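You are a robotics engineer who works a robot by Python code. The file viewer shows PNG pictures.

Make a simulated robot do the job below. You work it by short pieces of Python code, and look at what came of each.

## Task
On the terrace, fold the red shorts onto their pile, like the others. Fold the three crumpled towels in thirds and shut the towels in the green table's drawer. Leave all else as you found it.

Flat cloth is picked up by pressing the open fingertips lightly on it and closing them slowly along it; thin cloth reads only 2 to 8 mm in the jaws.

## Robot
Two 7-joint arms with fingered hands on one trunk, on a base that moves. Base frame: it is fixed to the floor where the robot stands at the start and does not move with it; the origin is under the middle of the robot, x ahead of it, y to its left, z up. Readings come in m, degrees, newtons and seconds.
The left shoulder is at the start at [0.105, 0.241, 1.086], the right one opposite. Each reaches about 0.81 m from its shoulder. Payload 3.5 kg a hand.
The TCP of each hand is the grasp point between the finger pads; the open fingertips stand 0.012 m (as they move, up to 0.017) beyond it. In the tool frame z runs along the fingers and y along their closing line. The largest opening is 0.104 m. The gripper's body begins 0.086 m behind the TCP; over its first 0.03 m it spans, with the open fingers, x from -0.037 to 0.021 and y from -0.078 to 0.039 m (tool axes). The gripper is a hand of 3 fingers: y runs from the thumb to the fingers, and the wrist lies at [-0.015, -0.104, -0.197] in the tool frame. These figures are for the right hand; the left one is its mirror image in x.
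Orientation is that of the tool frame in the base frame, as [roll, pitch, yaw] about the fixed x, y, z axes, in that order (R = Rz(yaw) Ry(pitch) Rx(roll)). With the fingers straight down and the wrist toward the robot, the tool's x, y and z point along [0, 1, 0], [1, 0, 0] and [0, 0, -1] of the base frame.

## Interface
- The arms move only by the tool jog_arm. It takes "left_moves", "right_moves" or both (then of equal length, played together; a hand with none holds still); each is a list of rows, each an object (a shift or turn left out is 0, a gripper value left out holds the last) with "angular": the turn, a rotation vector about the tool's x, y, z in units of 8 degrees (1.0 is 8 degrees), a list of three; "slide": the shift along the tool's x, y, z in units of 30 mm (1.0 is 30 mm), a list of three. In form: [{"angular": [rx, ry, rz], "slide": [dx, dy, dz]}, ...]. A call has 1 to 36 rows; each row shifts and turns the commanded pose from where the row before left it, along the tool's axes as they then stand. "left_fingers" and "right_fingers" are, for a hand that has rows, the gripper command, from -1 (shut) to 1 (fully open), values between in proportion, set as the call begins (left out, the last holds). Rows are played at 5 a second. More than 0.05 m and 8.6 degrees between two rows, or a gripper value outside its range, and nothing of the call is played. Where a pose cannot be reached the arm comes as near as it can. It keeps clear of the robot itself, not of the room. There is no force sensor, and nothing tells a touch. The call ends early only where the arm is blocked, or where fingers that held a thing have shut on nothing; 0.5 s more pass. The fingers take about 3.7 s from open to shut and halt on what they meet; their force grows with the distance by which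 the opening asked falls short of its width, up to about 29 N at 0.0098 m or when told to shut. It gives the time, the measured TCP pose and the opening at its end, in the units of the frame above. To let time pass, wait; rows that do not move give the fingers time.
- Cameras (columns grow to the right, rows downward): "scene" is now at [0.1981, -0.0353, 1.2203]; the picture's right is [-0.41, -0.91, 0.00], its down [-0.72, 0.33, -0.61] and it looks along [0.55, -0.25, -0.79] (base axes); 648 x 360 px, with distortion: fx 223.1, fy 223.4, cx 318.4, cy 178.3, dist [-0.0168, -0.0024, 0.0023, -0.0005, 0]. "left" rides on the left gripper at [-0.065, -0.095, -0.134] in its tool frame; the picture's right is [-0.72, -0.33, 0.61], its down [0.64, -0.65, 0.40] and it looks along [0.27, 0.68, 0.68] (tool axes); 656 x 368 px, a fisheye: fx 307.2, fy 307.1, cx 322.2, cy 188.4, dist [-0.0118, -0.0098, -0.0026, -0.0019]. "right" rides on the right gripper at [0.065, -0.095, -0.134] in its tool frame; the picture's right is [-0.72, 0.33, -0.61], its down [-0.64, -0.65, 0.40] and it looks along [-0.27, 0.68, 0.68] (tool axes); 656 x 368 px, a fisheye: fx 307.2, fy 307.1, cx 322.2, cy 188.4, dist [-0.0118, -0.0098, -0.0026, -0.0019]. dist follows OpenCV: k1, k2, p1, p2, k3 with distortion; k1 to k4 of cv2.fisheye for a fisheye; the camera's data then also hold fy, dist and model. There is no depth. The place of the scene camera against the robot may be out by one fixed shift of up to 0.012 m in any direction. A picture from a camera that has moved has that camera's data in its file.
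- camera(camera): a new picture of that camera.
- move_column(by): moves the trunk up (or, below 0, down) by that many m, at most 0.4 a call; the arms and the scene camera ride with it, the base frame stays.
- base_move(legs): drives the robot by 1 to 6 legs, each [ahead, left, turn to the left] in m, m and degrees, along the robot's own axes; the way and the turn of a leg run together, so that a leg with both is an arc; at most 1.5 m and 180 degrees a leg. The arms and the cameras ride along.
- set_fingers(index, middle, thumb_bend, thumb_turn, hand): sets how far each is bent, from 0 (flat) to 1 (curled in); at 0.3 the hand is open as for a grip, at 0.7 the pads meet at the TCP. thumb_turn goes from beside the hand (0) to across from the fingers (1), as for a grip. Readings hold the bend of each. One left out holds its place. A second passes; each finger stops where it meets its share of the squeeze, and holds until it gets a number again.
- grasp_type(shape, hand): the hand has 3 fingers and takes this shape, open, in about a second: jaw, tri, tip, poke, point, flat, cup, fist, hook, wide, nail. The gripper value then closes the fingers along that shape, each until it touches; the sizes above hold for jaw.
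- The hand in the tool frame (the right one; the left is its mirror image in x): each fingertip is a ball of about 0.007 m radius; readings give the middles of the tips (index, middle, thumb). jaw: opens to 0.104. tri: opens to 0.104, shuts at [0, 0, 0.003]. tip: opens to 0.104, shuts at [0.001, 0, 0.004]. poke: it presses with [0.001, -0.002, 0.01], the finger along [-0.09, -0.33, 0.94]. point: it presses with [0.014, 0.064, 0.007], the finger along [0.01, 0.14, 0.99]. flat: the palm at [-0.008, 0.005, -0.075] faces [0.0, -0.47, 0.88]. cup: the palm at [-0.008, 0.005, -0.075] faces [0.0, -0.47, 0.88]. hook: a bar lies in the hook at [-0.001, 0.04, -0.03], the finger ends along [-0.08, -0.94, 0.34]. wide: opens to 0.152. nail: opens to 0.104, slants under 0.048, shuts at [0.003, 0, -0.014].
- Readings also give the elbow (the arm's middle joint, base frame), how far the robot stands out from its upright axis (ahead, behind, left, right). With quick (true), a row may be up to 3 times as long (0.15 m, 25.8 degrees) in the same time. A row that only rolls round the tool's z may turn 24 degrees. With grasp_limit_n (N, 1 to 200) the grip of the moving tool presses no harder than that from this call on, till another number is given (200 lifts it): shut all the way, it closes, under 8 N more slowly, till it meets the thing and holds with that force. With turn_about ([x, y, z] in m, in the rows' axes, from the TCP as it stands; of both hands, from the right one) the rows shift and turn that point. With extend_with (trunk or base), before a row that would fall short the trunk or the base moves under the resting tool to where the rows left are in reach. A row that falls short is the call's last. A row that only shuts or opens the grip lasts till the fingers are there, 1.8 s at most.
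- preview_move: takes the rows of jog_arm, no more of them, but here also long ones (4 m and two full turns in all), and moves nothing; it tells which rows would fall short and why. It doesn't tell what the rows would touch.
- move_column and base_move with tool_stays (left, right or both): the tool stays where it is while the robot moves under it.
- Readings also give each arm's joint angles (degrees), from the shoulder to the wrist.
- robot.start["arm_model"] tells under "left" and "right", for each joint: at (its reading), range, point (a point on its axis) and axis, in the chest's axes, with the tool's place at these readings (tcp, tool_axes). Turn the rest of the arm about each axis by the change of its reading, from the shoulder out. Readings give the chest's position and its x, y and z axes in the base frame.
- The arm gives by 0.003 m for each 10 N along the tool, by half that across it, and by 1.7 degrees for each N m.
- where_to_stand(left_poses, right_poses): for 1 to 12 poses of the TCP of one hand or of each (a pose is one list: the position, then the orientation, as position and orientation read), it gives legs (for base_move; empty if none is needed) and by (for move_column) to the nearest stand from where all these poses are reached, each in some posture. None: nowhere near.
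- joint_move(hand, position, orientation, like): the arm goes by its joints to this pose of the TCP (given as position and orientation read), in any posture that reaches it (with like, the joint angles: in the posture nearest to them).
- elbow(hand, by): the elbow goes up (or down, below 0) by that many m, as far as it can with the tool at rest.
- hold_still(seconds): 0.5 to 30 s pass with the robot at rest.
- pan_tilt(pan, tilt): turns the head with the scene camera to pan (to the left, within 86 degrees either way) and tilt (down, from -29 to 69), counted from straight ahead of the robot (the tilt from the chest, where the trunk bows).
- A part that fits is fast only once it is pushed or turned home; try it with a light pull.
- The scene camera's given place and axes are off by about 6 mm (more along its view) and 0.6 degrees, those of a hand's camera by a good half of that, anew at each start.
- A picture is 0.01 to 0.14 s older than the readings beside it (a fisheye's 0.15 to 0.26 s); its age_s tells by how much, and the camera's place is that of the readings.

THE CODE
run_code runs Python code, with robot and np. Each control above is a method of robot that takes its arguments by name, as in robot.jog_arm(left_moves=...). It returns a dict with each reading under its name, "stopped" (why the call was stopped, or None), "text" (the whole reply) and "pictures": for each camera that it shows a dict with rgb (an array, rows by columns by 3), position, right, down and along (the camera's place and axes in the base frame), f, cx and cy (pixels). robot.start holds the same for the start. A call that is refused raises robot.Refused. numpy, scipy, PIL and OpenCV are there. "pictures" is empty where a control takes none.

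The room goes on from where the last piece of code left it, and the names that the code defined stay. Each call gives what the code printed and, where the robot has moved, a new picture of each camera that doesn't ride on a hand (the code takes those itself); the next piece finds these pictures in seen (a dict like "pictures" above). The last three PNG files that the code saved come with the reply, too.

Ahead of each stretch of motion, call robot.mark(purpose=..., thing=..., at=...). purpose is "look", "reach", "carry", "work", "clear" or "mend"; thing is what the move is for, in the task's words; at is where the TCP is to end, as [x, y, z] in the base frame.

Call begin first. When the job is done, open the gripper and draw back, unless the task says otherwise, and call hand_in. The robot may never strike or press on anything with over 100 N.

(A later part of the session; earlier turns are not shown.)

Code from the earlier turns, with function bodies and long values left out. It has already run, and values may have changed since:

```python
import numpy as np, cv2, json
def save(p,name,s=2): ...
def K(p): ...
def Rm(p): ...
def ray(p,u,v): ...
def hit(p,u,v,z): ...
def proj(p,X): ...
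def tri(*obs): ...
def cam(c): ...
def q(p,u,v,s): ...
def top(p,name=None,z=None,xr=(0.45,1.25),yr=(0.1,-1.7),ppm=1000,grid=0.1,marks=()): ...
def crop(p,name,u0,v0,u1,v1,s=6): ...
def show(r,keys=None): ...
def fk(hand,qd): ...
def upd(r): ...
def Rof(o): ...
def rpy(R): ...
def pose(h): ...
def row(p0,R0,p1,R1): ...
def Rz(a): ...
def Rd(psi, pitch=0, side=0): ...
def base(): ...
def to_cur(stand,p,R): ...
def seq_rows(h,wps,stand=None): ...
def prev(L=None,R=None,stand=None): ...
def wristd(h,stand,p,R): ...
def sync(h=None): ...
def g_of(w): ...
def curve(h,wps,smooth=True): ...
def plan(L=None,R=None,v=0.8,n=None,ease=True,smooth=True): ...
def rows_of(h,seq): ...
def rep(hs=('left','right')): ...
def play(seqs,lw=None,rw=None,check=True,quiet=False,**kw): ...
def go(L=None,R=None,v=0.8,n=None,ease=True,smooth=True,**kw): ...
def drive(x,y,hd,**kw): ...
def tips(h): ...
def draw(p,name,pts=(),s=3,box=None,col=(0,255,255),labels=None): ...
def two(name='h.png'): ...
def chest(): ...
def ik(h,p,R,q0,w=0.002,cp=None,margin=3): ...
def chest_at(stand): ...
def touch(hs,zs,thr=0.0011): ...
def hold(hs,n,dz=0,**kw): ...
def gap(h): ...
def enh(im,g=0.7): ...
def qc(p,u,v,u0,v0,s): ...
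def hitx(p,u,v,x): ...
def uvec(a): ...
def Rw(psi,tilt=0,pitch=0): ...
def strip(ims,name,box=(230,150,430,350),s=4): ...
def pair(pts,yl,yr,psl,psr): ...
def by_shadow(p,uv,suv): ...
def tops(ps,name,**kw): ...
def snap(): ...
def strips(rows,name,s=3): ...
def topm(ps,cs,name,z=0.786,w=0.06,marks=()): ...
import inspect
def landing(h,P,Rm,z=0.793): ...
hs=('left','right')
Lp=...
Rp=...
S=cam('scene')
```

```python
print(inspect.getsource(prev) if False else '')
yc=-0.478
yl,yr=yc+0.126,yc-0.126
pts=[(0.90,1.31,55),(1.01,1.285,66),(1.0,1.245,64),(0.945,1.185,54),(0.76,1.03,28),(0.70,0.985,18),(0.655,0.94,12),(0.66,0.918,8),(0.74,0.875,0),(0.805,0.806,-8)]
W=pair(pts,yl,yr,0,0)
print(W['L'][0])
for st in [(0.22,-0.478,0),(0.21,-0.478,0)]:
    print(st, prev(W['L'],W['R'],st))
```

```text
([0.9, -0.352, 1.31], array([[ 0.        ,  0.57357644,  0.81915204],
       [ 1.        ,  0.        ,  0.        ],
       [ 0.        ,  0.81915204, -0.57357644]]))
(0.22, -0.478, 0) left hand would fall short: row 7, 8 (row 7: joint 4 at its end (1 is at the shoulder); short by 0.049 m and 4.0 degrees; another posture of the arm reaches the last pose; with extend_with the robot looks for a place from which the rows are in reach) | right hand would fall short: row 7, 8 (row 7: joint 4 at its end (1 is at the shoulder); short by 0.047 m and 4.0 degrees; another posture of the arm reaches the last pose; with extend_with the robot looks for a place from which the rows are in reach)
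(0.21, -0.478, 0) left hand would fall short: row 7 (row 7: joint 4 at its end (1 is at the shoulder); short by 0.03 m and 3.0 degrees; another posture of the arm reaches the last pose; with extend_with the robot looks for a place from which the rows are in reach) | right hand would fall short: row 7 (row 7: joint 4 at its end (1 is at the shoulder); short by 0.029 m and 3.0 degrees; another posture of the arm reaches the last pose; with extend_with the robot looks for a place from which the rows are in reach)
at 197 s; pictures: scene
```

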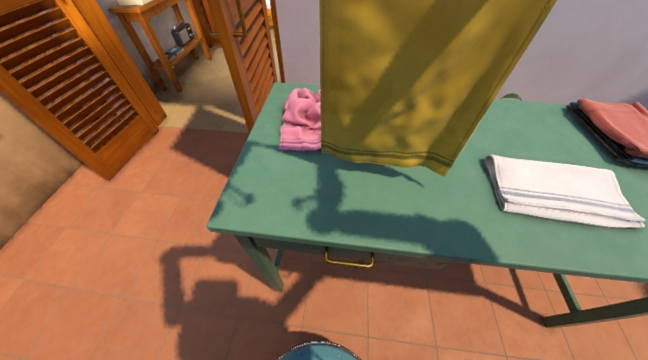

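```python
pts=[(0.90,1.31,55),(1.015,1.285,68),(1.005,1.245,66),(0.95,1.185,54),(0.76,1.02,26),(0.70,0.975,13),(0.655,0.935,4),(0.66,0.915,3),(0.74,0.875,-2),(0.805,0.806,-8)]
W=pair(pts,yl,yr,0,0)
for st in [(0.21,-0.478,0),(0.195,-0.478,0),(0.18,-0.478,0)]:
    print(st, prev(W['L'],W['R'],st))
W2=pair([(0.97,0.83,0),(0.97,0.793,0)],yc+0.128,yc-0.128,-12,8)
for st in [(0.21,-0.478,0),(0.195,-0.478,0)]:
    print(st, prev(W2['L'],W2['R'],st))
```

```text
(0.21, -0.478, 0) every row is in reach
(0.195, -0.478, 0) every row is in reach
(0.18, -0.478, 0) every row is in reach
(0.21, -0.478, 0) every row is in reach
(0.195, -0.478, 0) every row is in reach
at 197 s; pictures: scene
```

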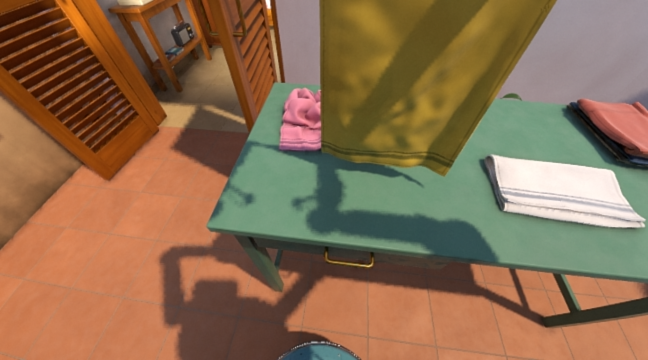

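```python
robot.mark(purpose='carry',thing='yellow towel',at=[1.015,-0.352,1.285])
r=drive(0.20,-0.478,0,tool_stays='both')
print(r['stopped'], base()); rep()
W=pair([(0.76,1.312,49),(0.90,1.312,56),(1.015,1.295,68)],yl,yr,0,0)
W['L'][0]=([0.76,yl+0.025,1.312],W['L'][0][1]); W['R'][0]=([0.76,yr+0.025,1.312],W['R'][0][1])
r=go(**W,v=0.7)
print([gap(h) for h in hs])
S=cam('scene'); save(S,'s.png',2)
```

```text
base [ 0.1986 -0.4812  0.3   ] None
None [ 0.1986 -0.4812  0.3   ]
left [ 0.7198 -0.2363  1.3096] [131.8, 0.0, 90.1] w 0.0 err mm [0. 0. 0.] elbow [0.439, 0.002, 1.208] q [142.9, 58.2, -71.5, 119.7, 59.3, -82.7, 59.5]
right [ 0.7256 -0.4859  1.3101] [132.1, 0.1, 90.1] w 0.0044 err mm [0. 0. 0.] elbow [0.558, -0.754, 1.254] q [135.3, 11.2, -64.5, 102.4, 39.0, -106.5, 70.8]
left [ 1.0143 -0.3536  1.2948] [112.4, -0.3, 89.8] w 0.0 err mm [-0.7 -1.6 -0.2] elbow [0.586, -0.174, 1.179] q [121.4, 17.8, -83.0, 60.1, 7.8, -42.6, 77.4]
right [ 1.0141 -0.6033  1.2953] [112.1, 0.2, 90.0] w 0.0033 err mm [-0.9  0.7  0.3] elbow [0.598, -0.779, 1.152] q [114.5, 16.3, -68.8, 60.7, 2.8, -44.2, 67.4]
[0.0095, 0.0123]
at 204 s; pictures: scene, s.png
```

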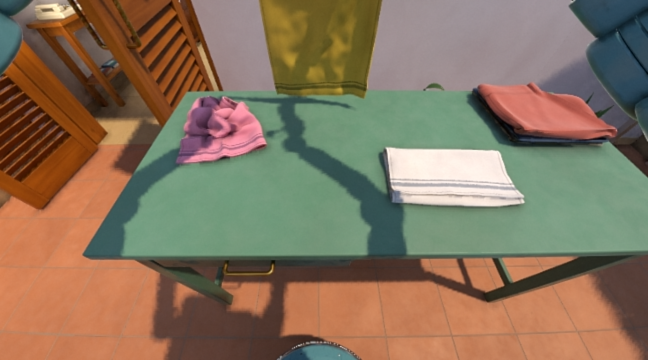

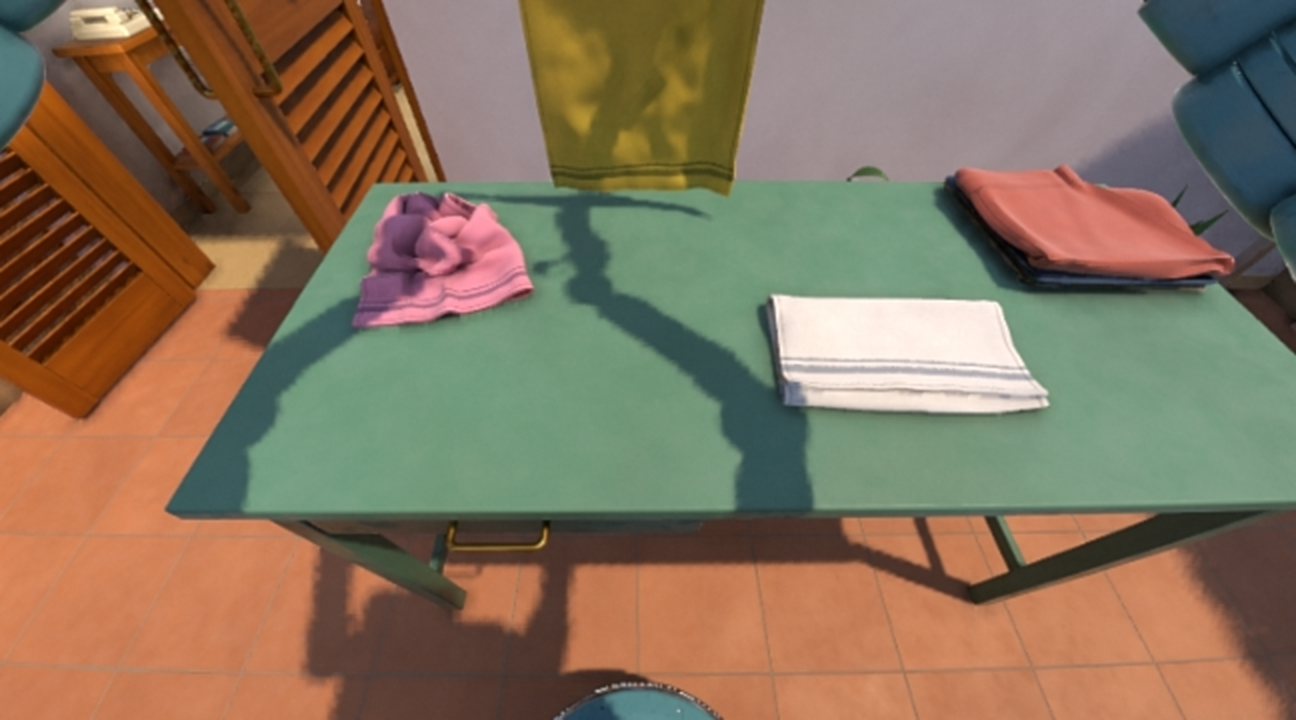

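```python
S=cam('scene'); save(S,'s.png',2)
top(S,'top.png',z=0.785,xr=(0.5,1.2),yr=(0.05,-1.05),ppm=1200)
```

```text
at 208 s; pictures: s.png, top.png
```

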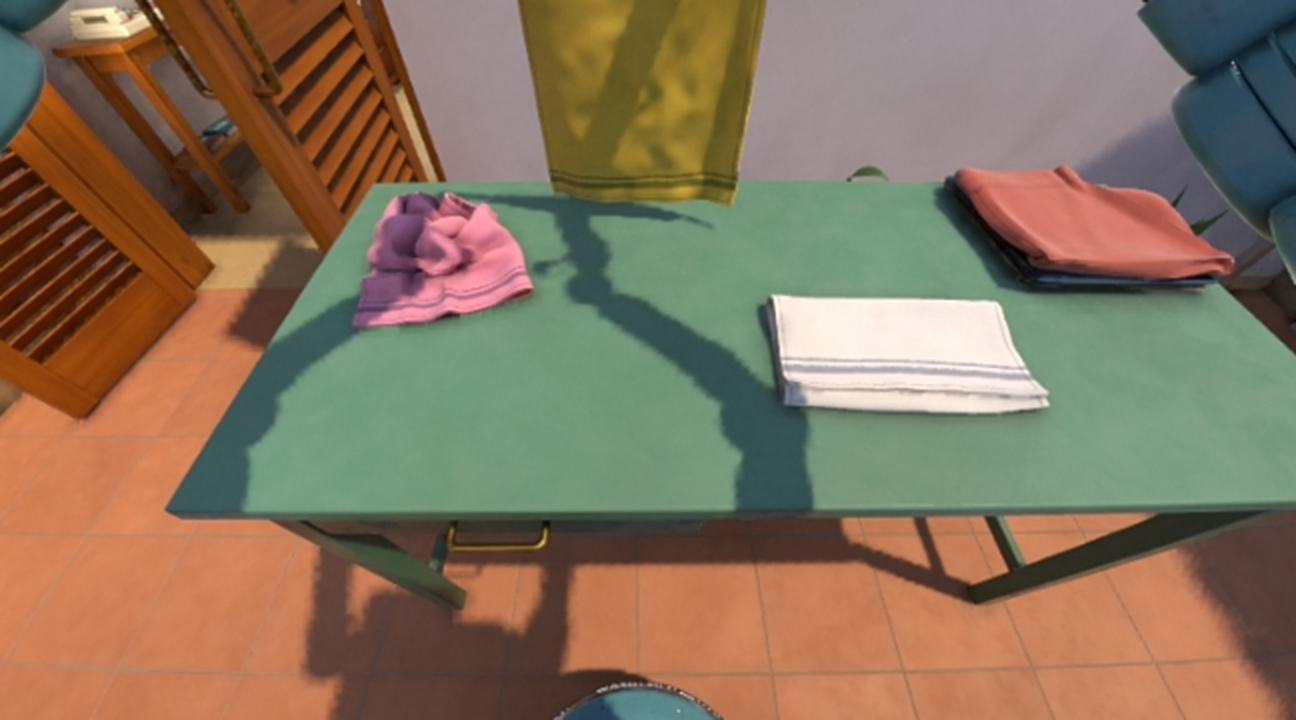

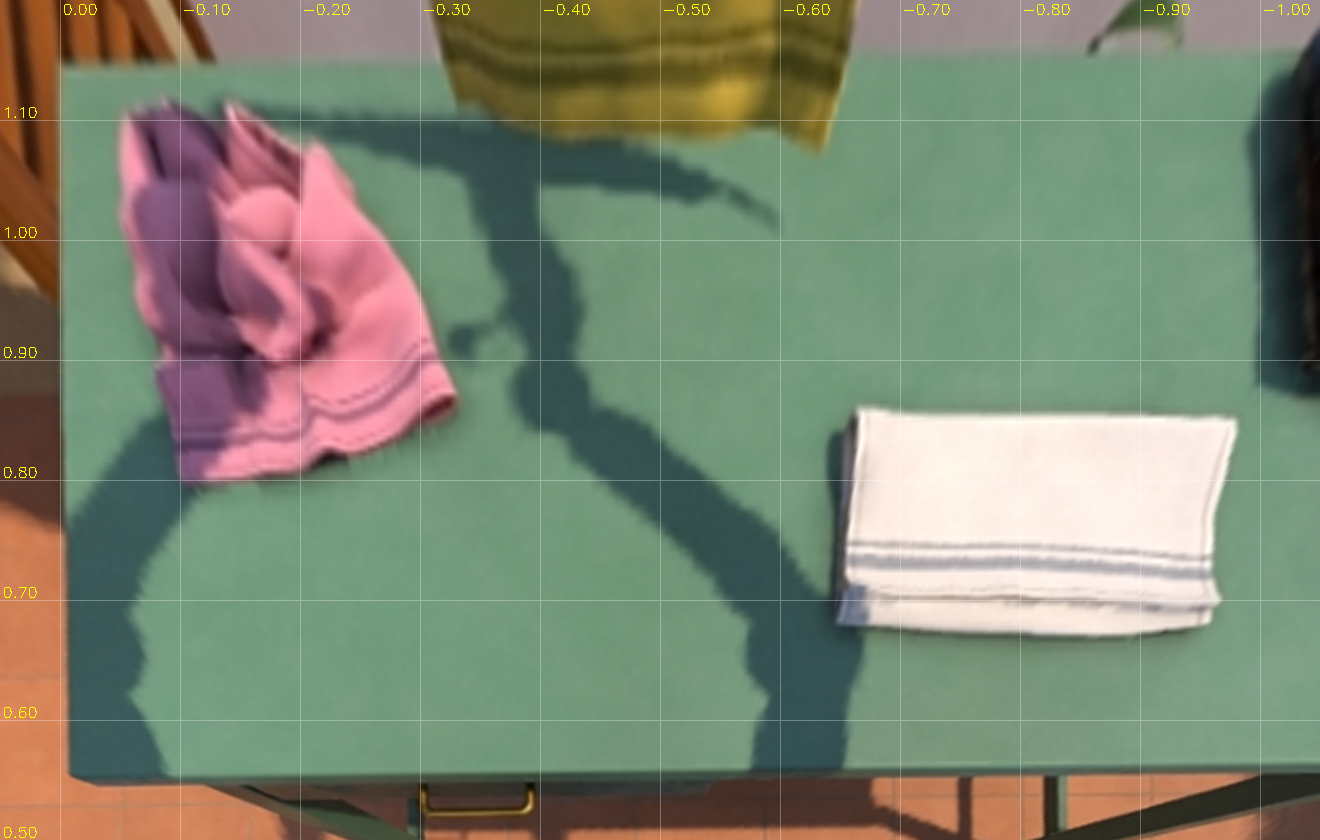

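```python
robot.mark(purpose='work',thing='yellow towel',at=[0.70,-0.352,0.99])
W=pair([(1.003,1.262,66),(0.975,1.232,60),(0.93,1.19,52),(0.76,1.045,27),(0.70,0.99,14)],yl,yr,0,0)
r=go(**W,v=0.6)
print([gap(h) for h in hs])
S=cam('scene'); save(S,'s.png',2)
L,R=two('lr.png')
```

```text
left [ 0.6986 -0.3524  0.9897] [166.0, 0.1, 90.0] w 0.0 err mm [-1.4 -0.4 -0.3] elbow [0.542, -0.058, 1.136] q [114.9, 42.2, -85.1, 135.8, 53.6, -94.7, 90.5]
right [ 0.6993 -0.604   0.9897] [165.8, -0.1, 90.1] w 0.0018 err mm [-0.7  0.  -0.3] elbow [0.558, -0.891, 1.087] q [101.9, 39.5, -71.7, 135.9, 48.8, -103.8, 84.5]
[0.0064, 0.0113]
at 212 s; pictures: scene, s.png, lr.png
```

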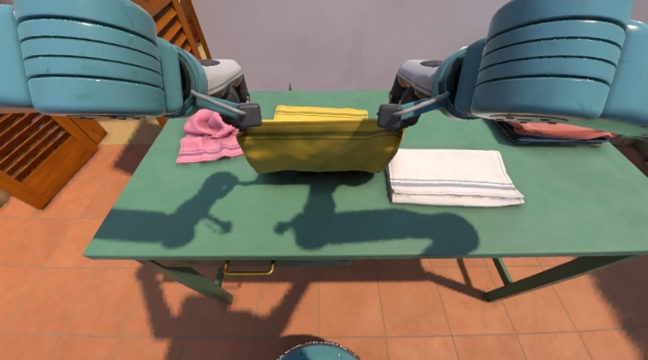

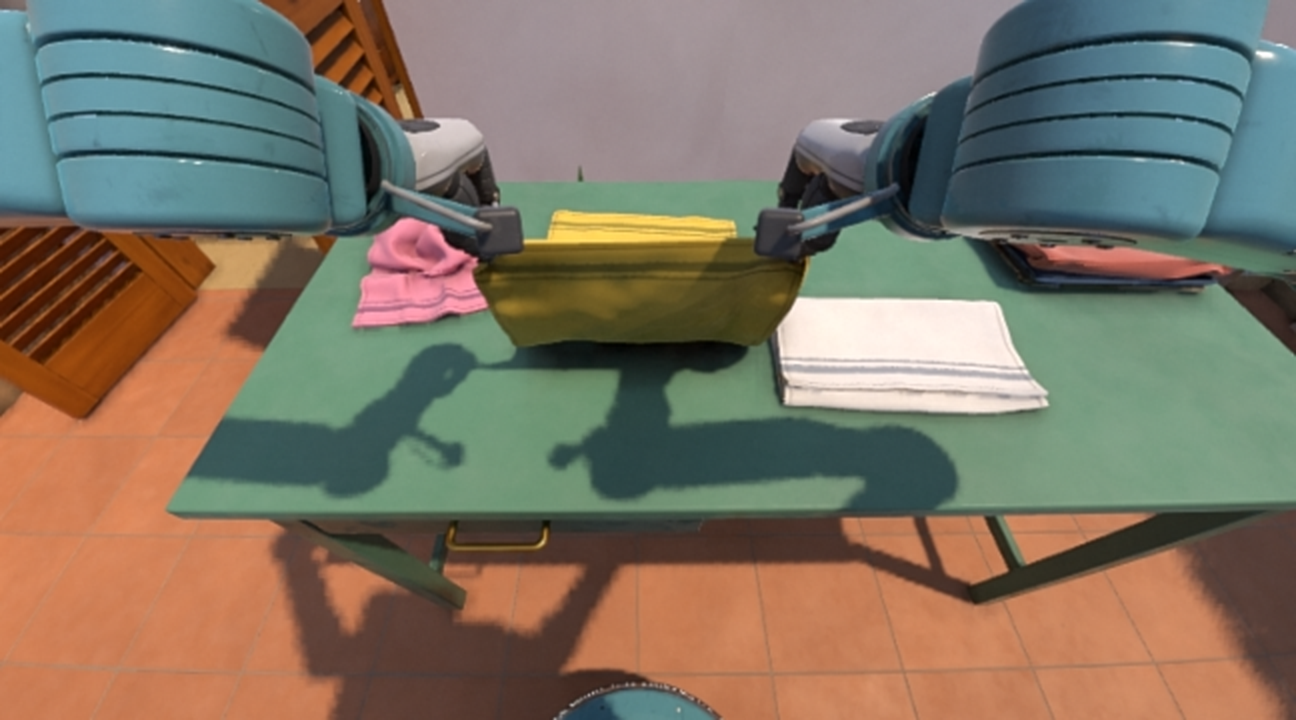

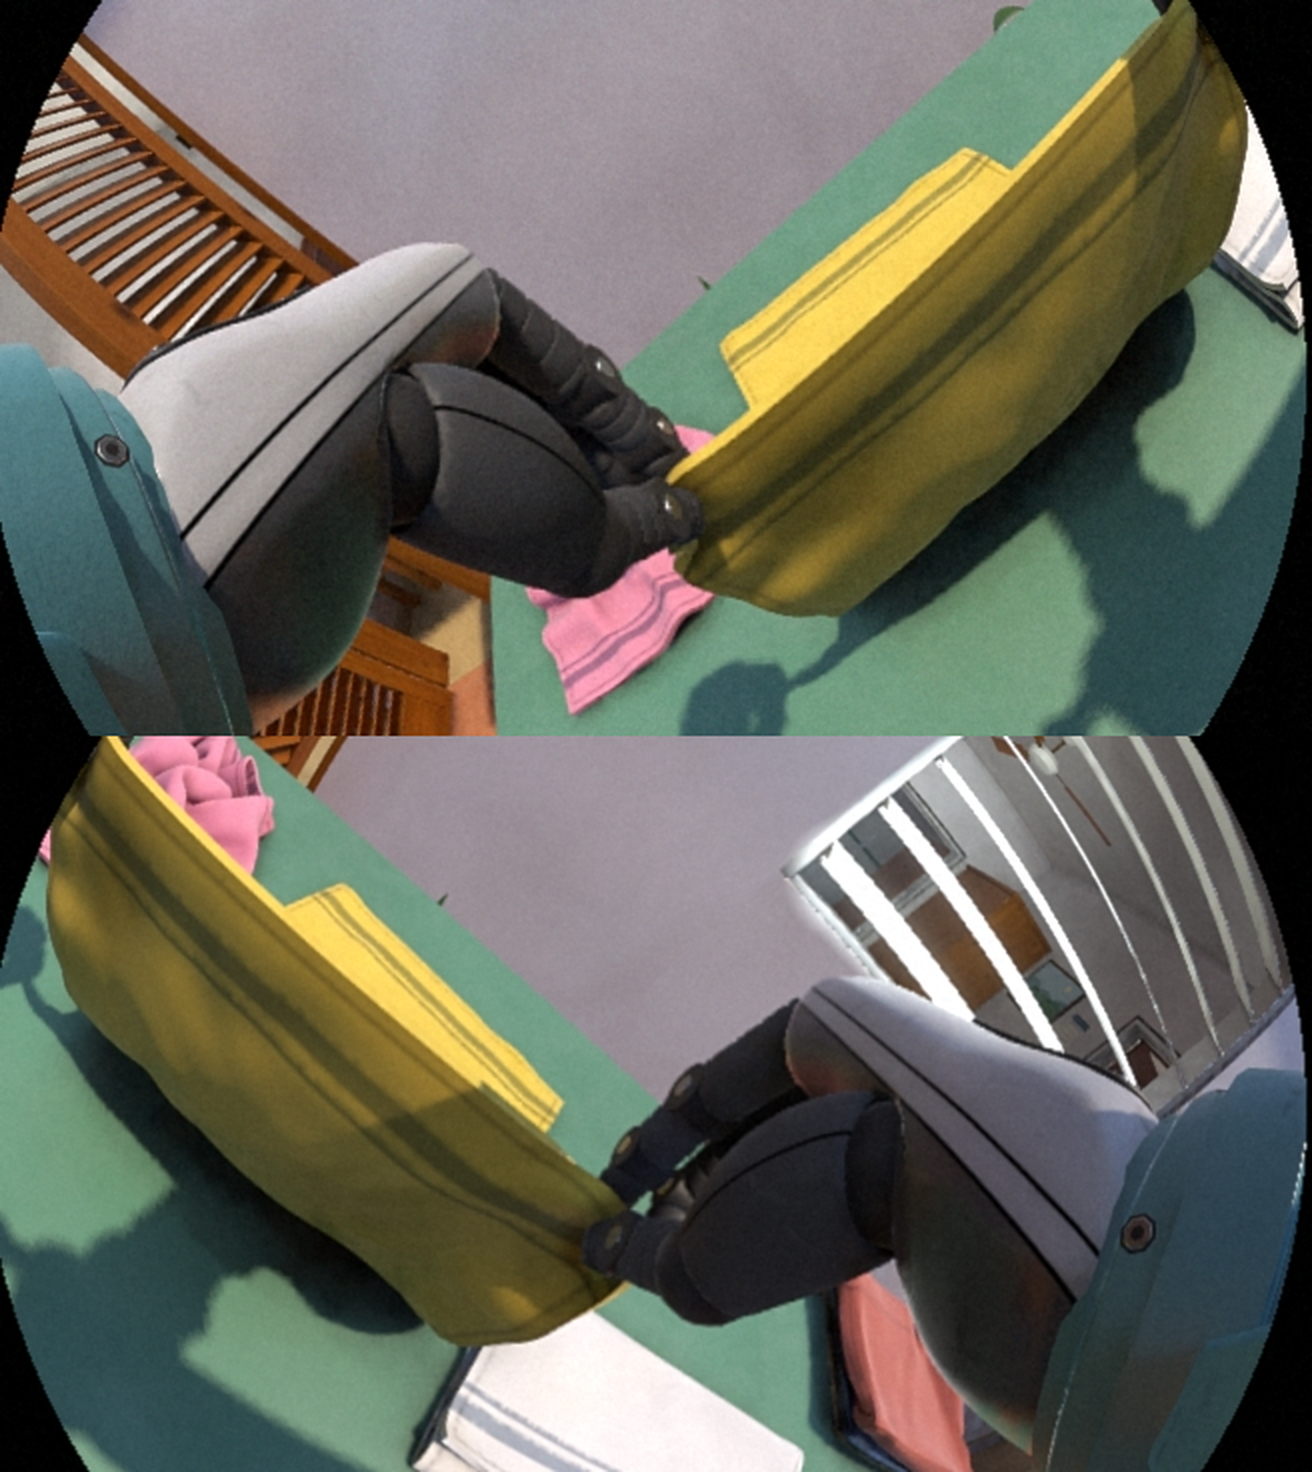

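```python
print('L', np.round(hit(L,722/2,338/2,0.787),3), np.round(hit(L,966/2,149/2,0.787),3))
print('R', np.round(hit(R,343/2,(884-736)/2,0.787),3), np.round(hit(R,563/2,(1102-736)/2,0.787),3))
print('S', np.round(hit(S,554/2,211/2,0.787),3), np.round(hit(S,734/2,221/2,0.787),3))
tops([L,R],'tt.png',z=0.787,xr=(0.6,1.15),yr=(-0.2,-0.75),ppm=1400,grid=0.05)
```

```text
L [ 1.052 -0.339  0.787] [ 1.018 -0.627  0.787]
R [ 1.044 -0.336  0.787] [ 1.017 -0.626  0.787]
S [ 1.053 -0.339  0.787] [ 1.027 -0.635  0.787]
at 212 s; pictures: tt.png
```

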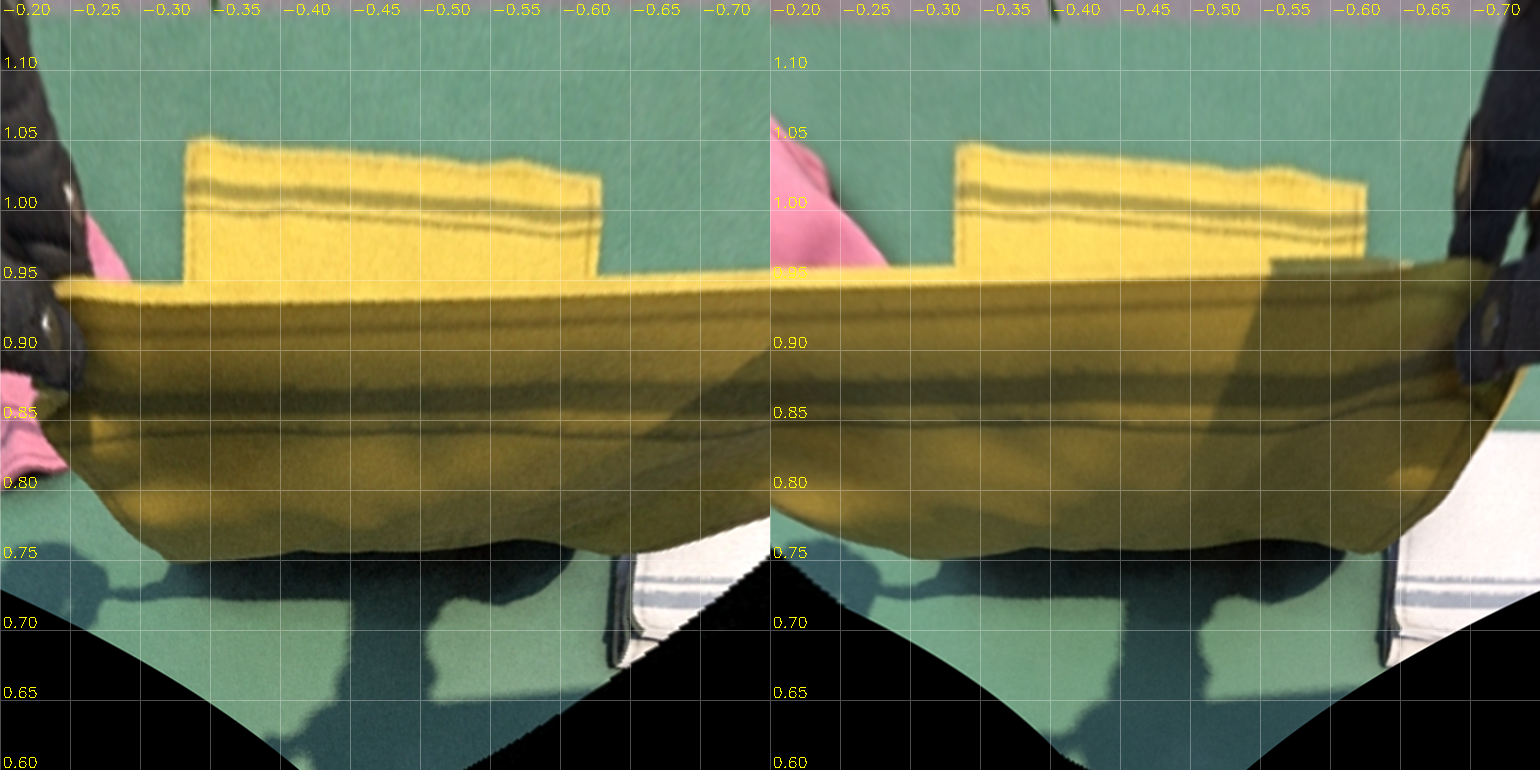

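```python
robot.mark(purpose='work',thing='yellow towel',at=[0.846,-0.352,0.806])
pts=[(0.685,0.947,8),(0.69,0.922,5),(0.77,0.877,0),(0.834,0.806,-8)]
W=pair(pts,yl,yr,0,0)
for k,d in enumerate([0.008,0.011,0.012,0.012]):
    W['L'][k]=(list(np.array(W['L'][k][0])+[d,0,0]),W['L'][k][1])
    W['R'][k]=(list(np.array(W['R'][k][0])+[-d,0,0]),W['R'][k][1])
r=go(**W,v=0.5)
print([gap(h) for h in hs])
S=cam('scene'); save(S,'s.png',2)
L,R=two('lr.png')
tops([L,R],'tt.png',z=0.79,xr=(0.6,1.15),yr=(-0.2,-0.75),ppm=1400,grid=0.05)
```

```text
left [ 0.8444 -0.3529  0.8069] [-172.1, 0.1, 89.9] w 0.0 err mm [-1.6 -0.9  0.9] elbow [0.585, -0.129, 1.052] q [97.3, 26.8, -93.1, 81.2, 59.8, -67.3, 61.1]
right [ 0.8216 -0.6039  0.8066] [-172.1, 0.0, 90.2] w 0.0018 err mm [-0.4  0.1  0.6] elbow [0.577, -0.843, 1.02] q [89.2, 29.3, -81.9, 88.8, 51.9, -75.8, 61.7]
[0.0066, 0.0113]
at 215 s; pictures: scene, s.png, lr.png, tt.png
```

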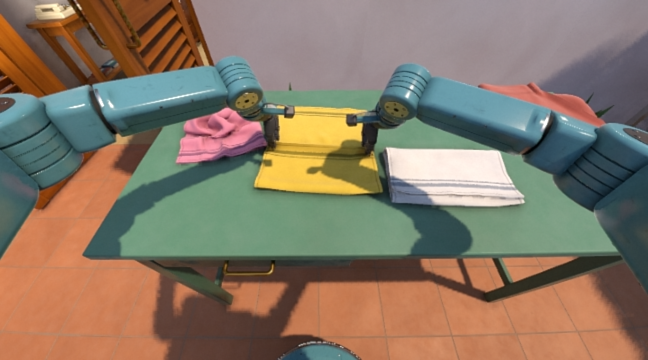

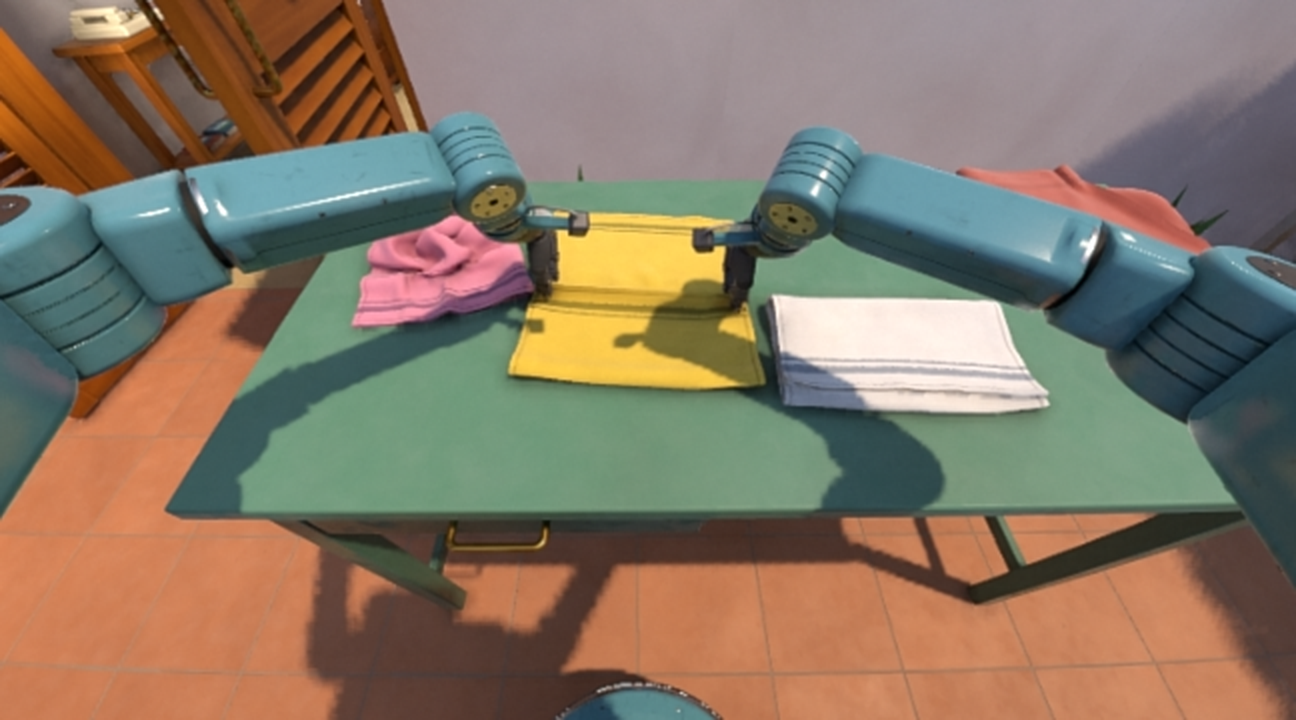

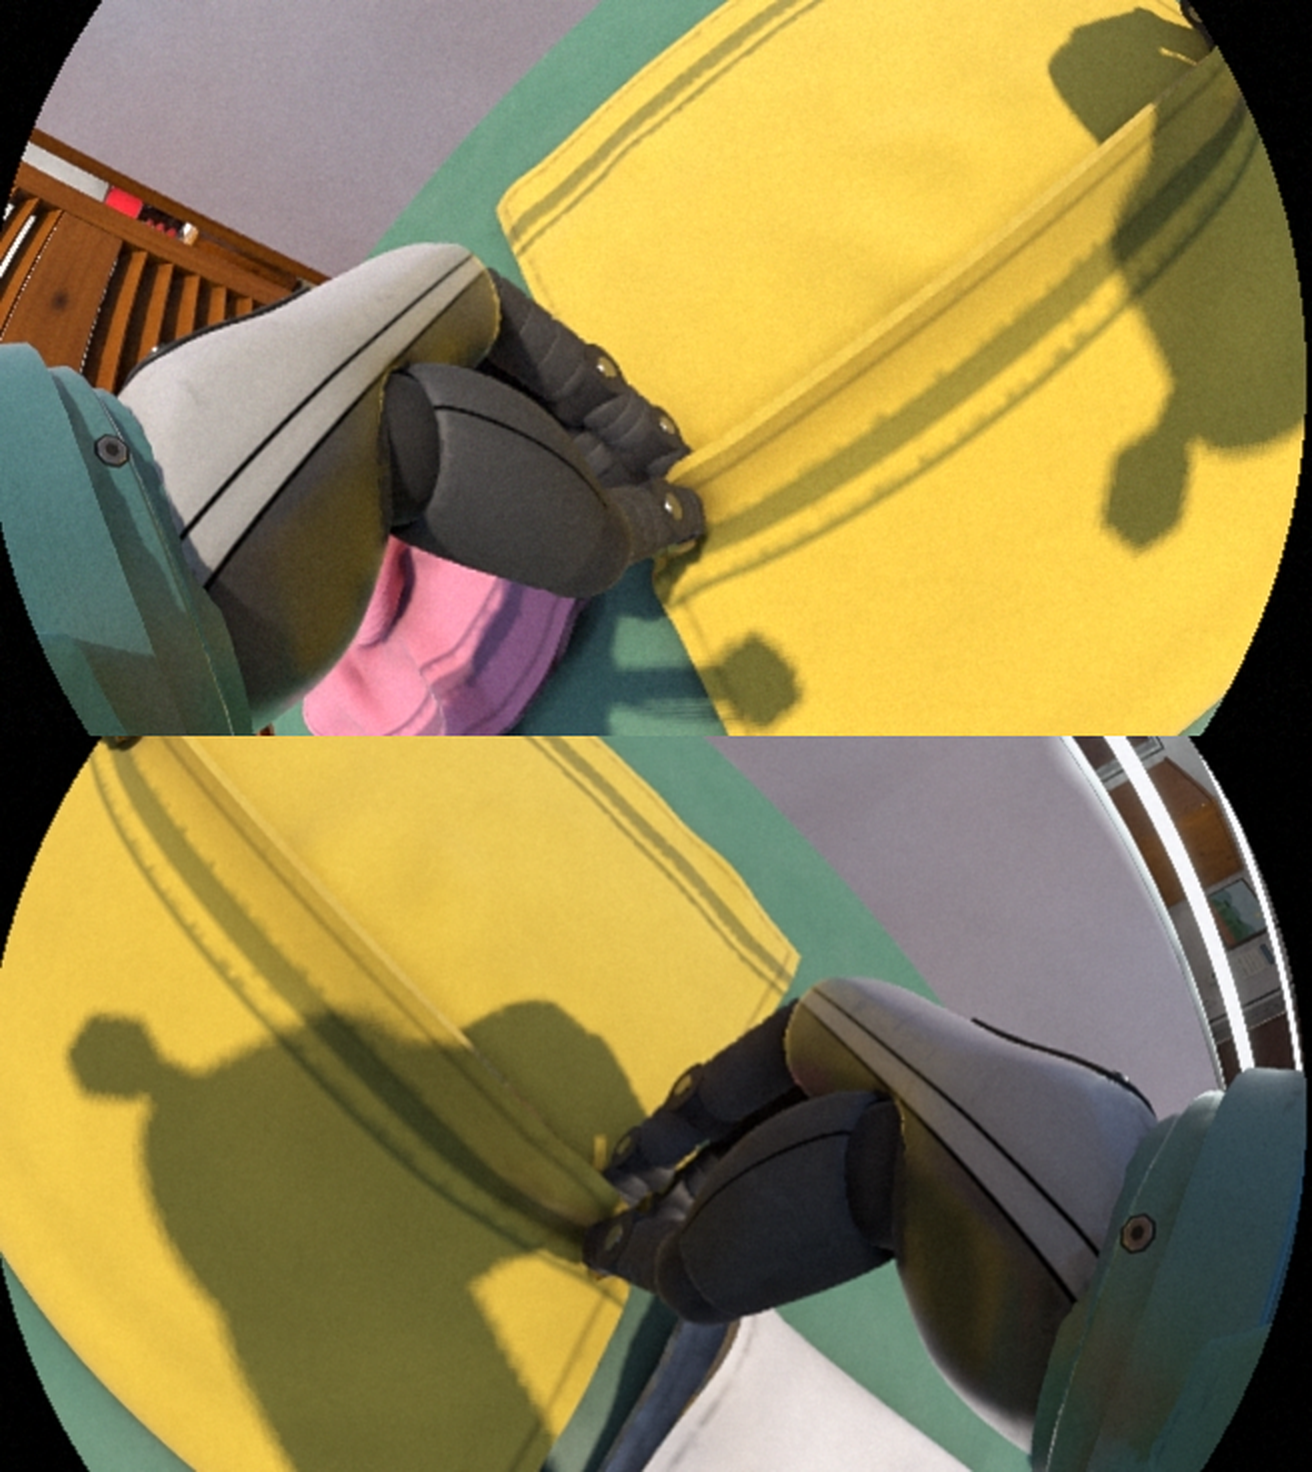

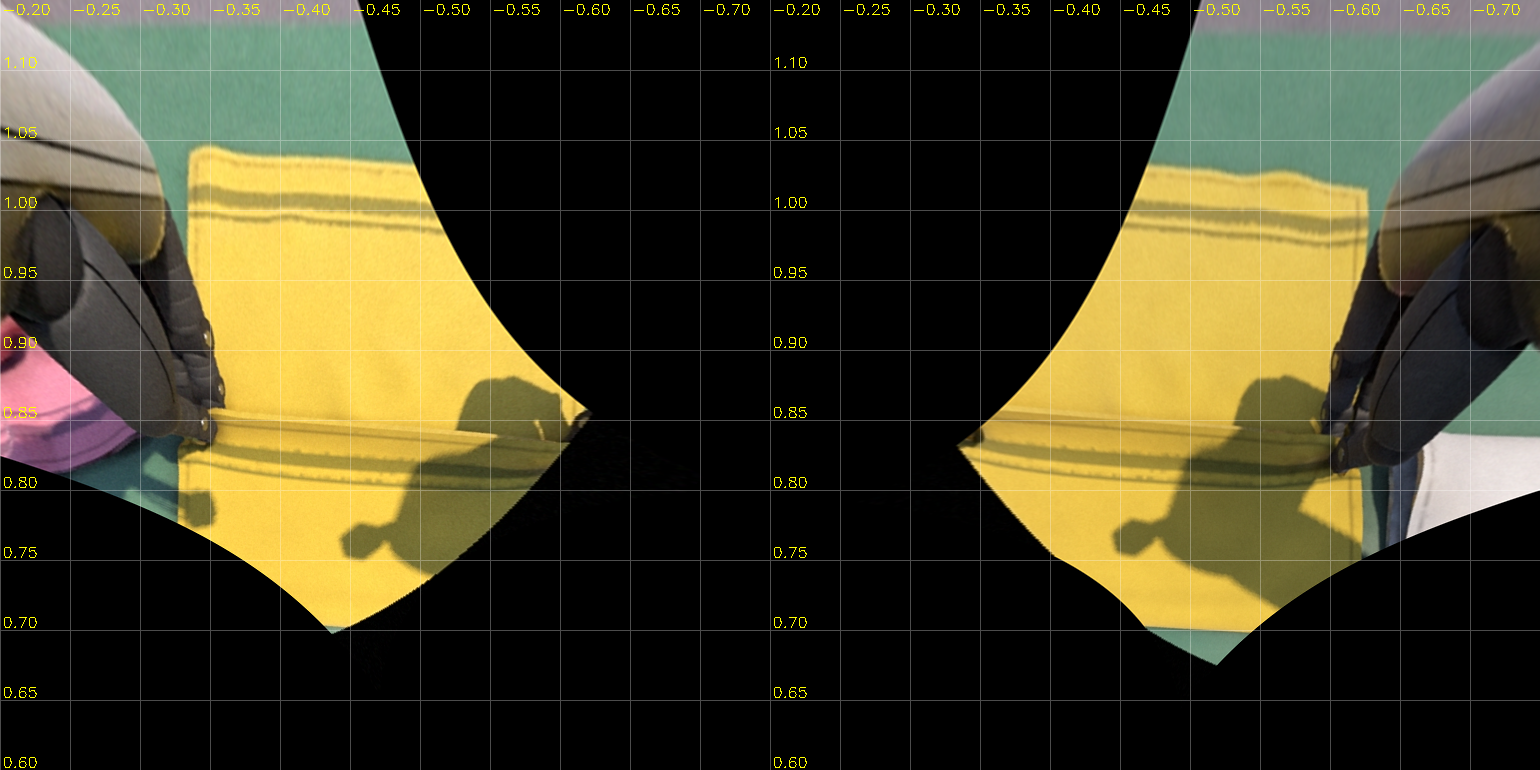

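```python
robot.mark(purpose='clear',thing='yellow towel',at=[0.95,-0.353,0.84])
r=hold(hs,5,lw=0.038,rw=0.038,quiet=True)
Lp=[([0.862,-0.352,0.812],Rw(0,-8)),([0.90,-0.352,0.83],Rw(-4,-5)),([0.955,-0.353,0.84],Rd(-10,0))]
Rp=[([0.838,-0.604,0.812],Rw(0,-8)),([0.876,-0.605,0.83],Rw(2,-5)),([0.932,-0.608,0.84],Rd(4,0))]
r=go(L=Lp,R=Rp,v=0.6)
L,R=two('lr.png')
S=cam('scene'); save(S,'s.png',2)
tops([L,R],'tt.png',z=0.787,xr=(0.6,1.15),yr=(-0.2,-0.75),ppm=1400,grid=0.05)
```

```text
left [ 0.9545 -0.3542  0.8409] [-179.9, -0.1, 79.9] w 0.0398 err mm [-0.5 -1.2  0.9] elbow [0.604, -0.199, 1.054] q [97.4, 13.0, -86.2, 45.3, 67.7, -53.6, 27.4]
right [ 0.9322 -0.6086  0.841 ] [-179.9, -0.2, 93.9] w 0.0378 err mm [ 0.2 -0.6  1. ] elbow [0.598, -0.789, 1.035] q [92.7, 18.6, -77.8, 59.8, 53.2, -62.8, 41.7]
at 219 s; pictures: scene, lr.png, s.png, tt.png
```

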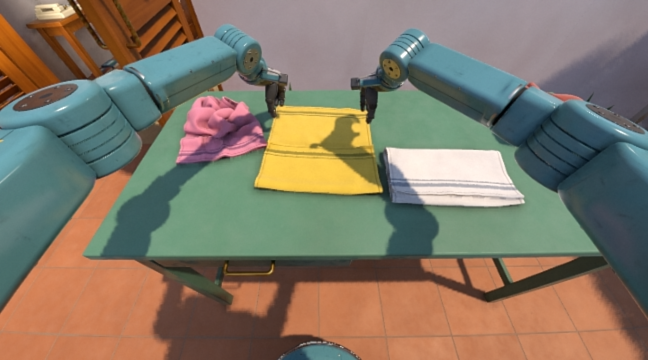

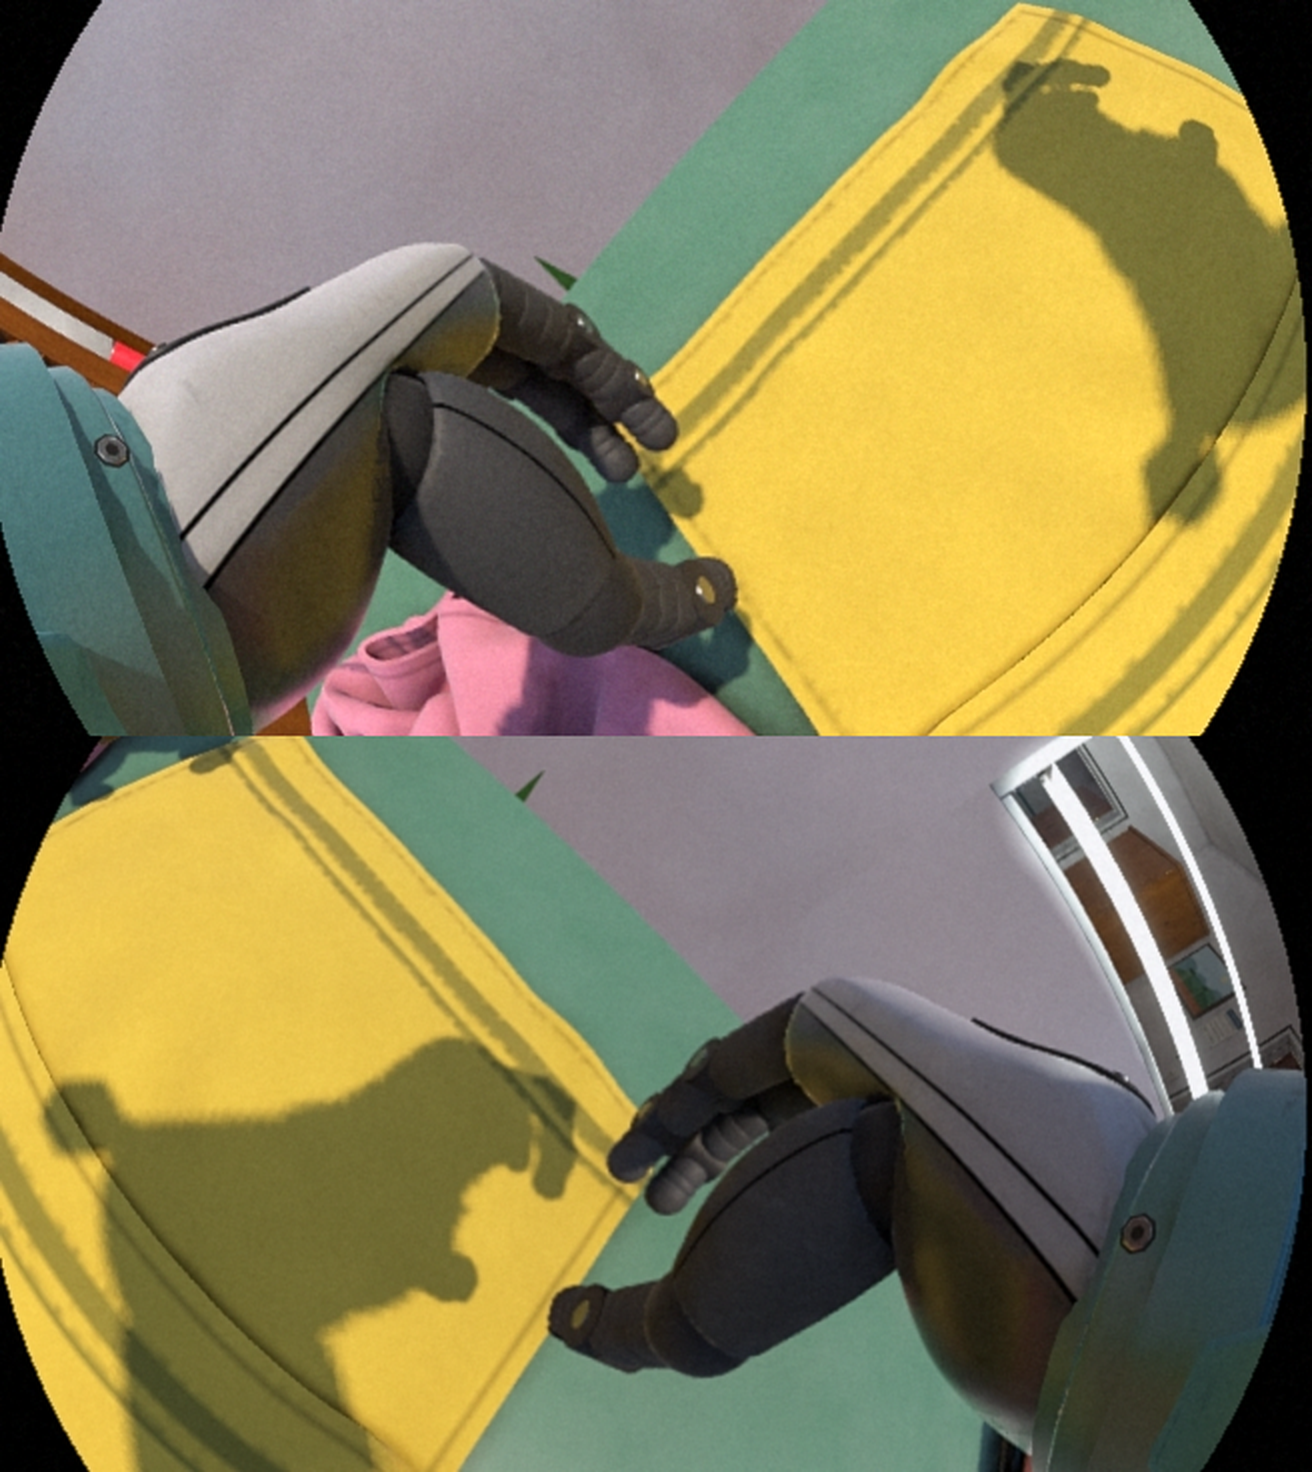

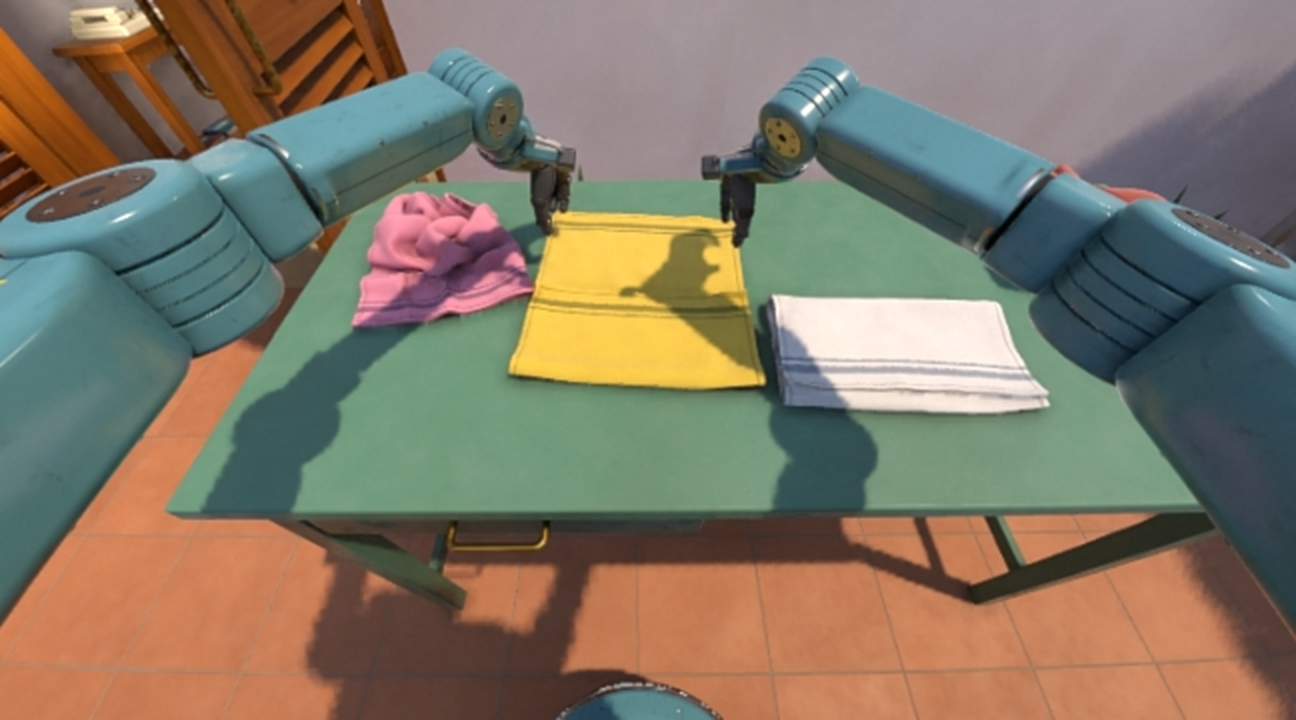

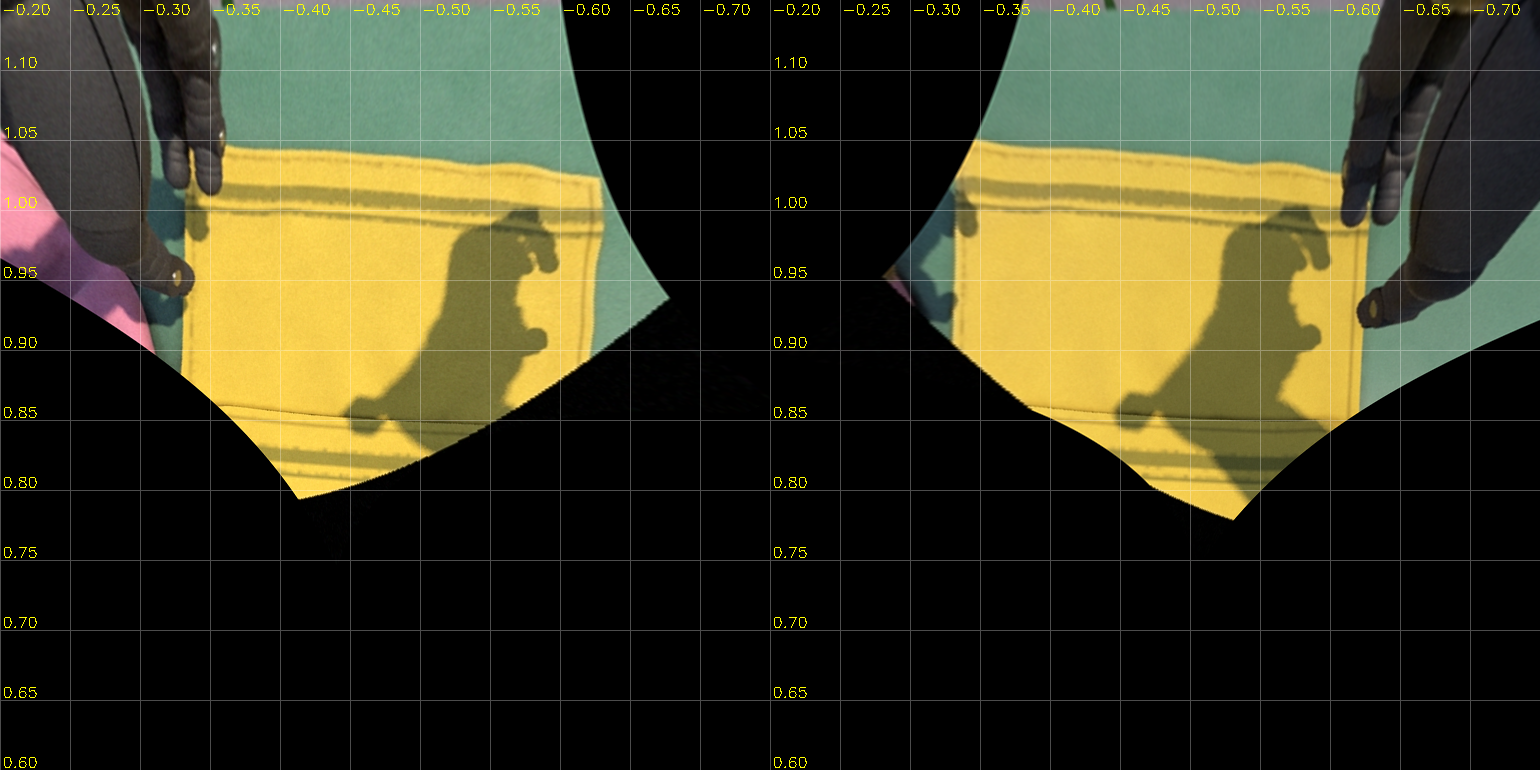

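```python
robot.mark(purpose='reach',thing='yellow towel',at=[1.03,-0.353,0.793])
r=drive(0.272,-0.481,0)
rep()
L,R=two('lr.png')
PL=np.array([1.031,-0.353]); PR=np.array([1.007,-0.608]); RL=Rd(-10,0); RR=Rd(4,0)
ml=landing('left',PL,RL); mr=landing('right',PR,RR)
topm([L,R],[PL,PR],'tm.png',0.786,0.06,[m[:2] for m in ml+mr])
topm([R,L],[PL,PR],'tm2.png',0.786,0.06,[m[:2] for m in ml+mr])
```

```text
base [ 0.2746 -0.4805 -0.1   ] None
left [ 1.0287 -0.3587  0.8409] [180.0, -0.2, 79.6] w 0.0398 err mm [0. 0. 0.] elbow [0.679, -0.201, 1.054] q [97.4, 13.1, -86.2, 45.5, 67.5, -53.6, 27.7]
right [ 1.0045 -0.6131  0.841 ] [179.9, -0.2, 93.5] w 0.0378 err mm [0. 0. 0.] elbow [0.67, -0.793, 1.035] q [92.7, 18.8, -77.8, 60.1, 53.0, -62.8, 41.9]
at 220 s; pictures: scene, lr.png, tm.png, tm2.png
```

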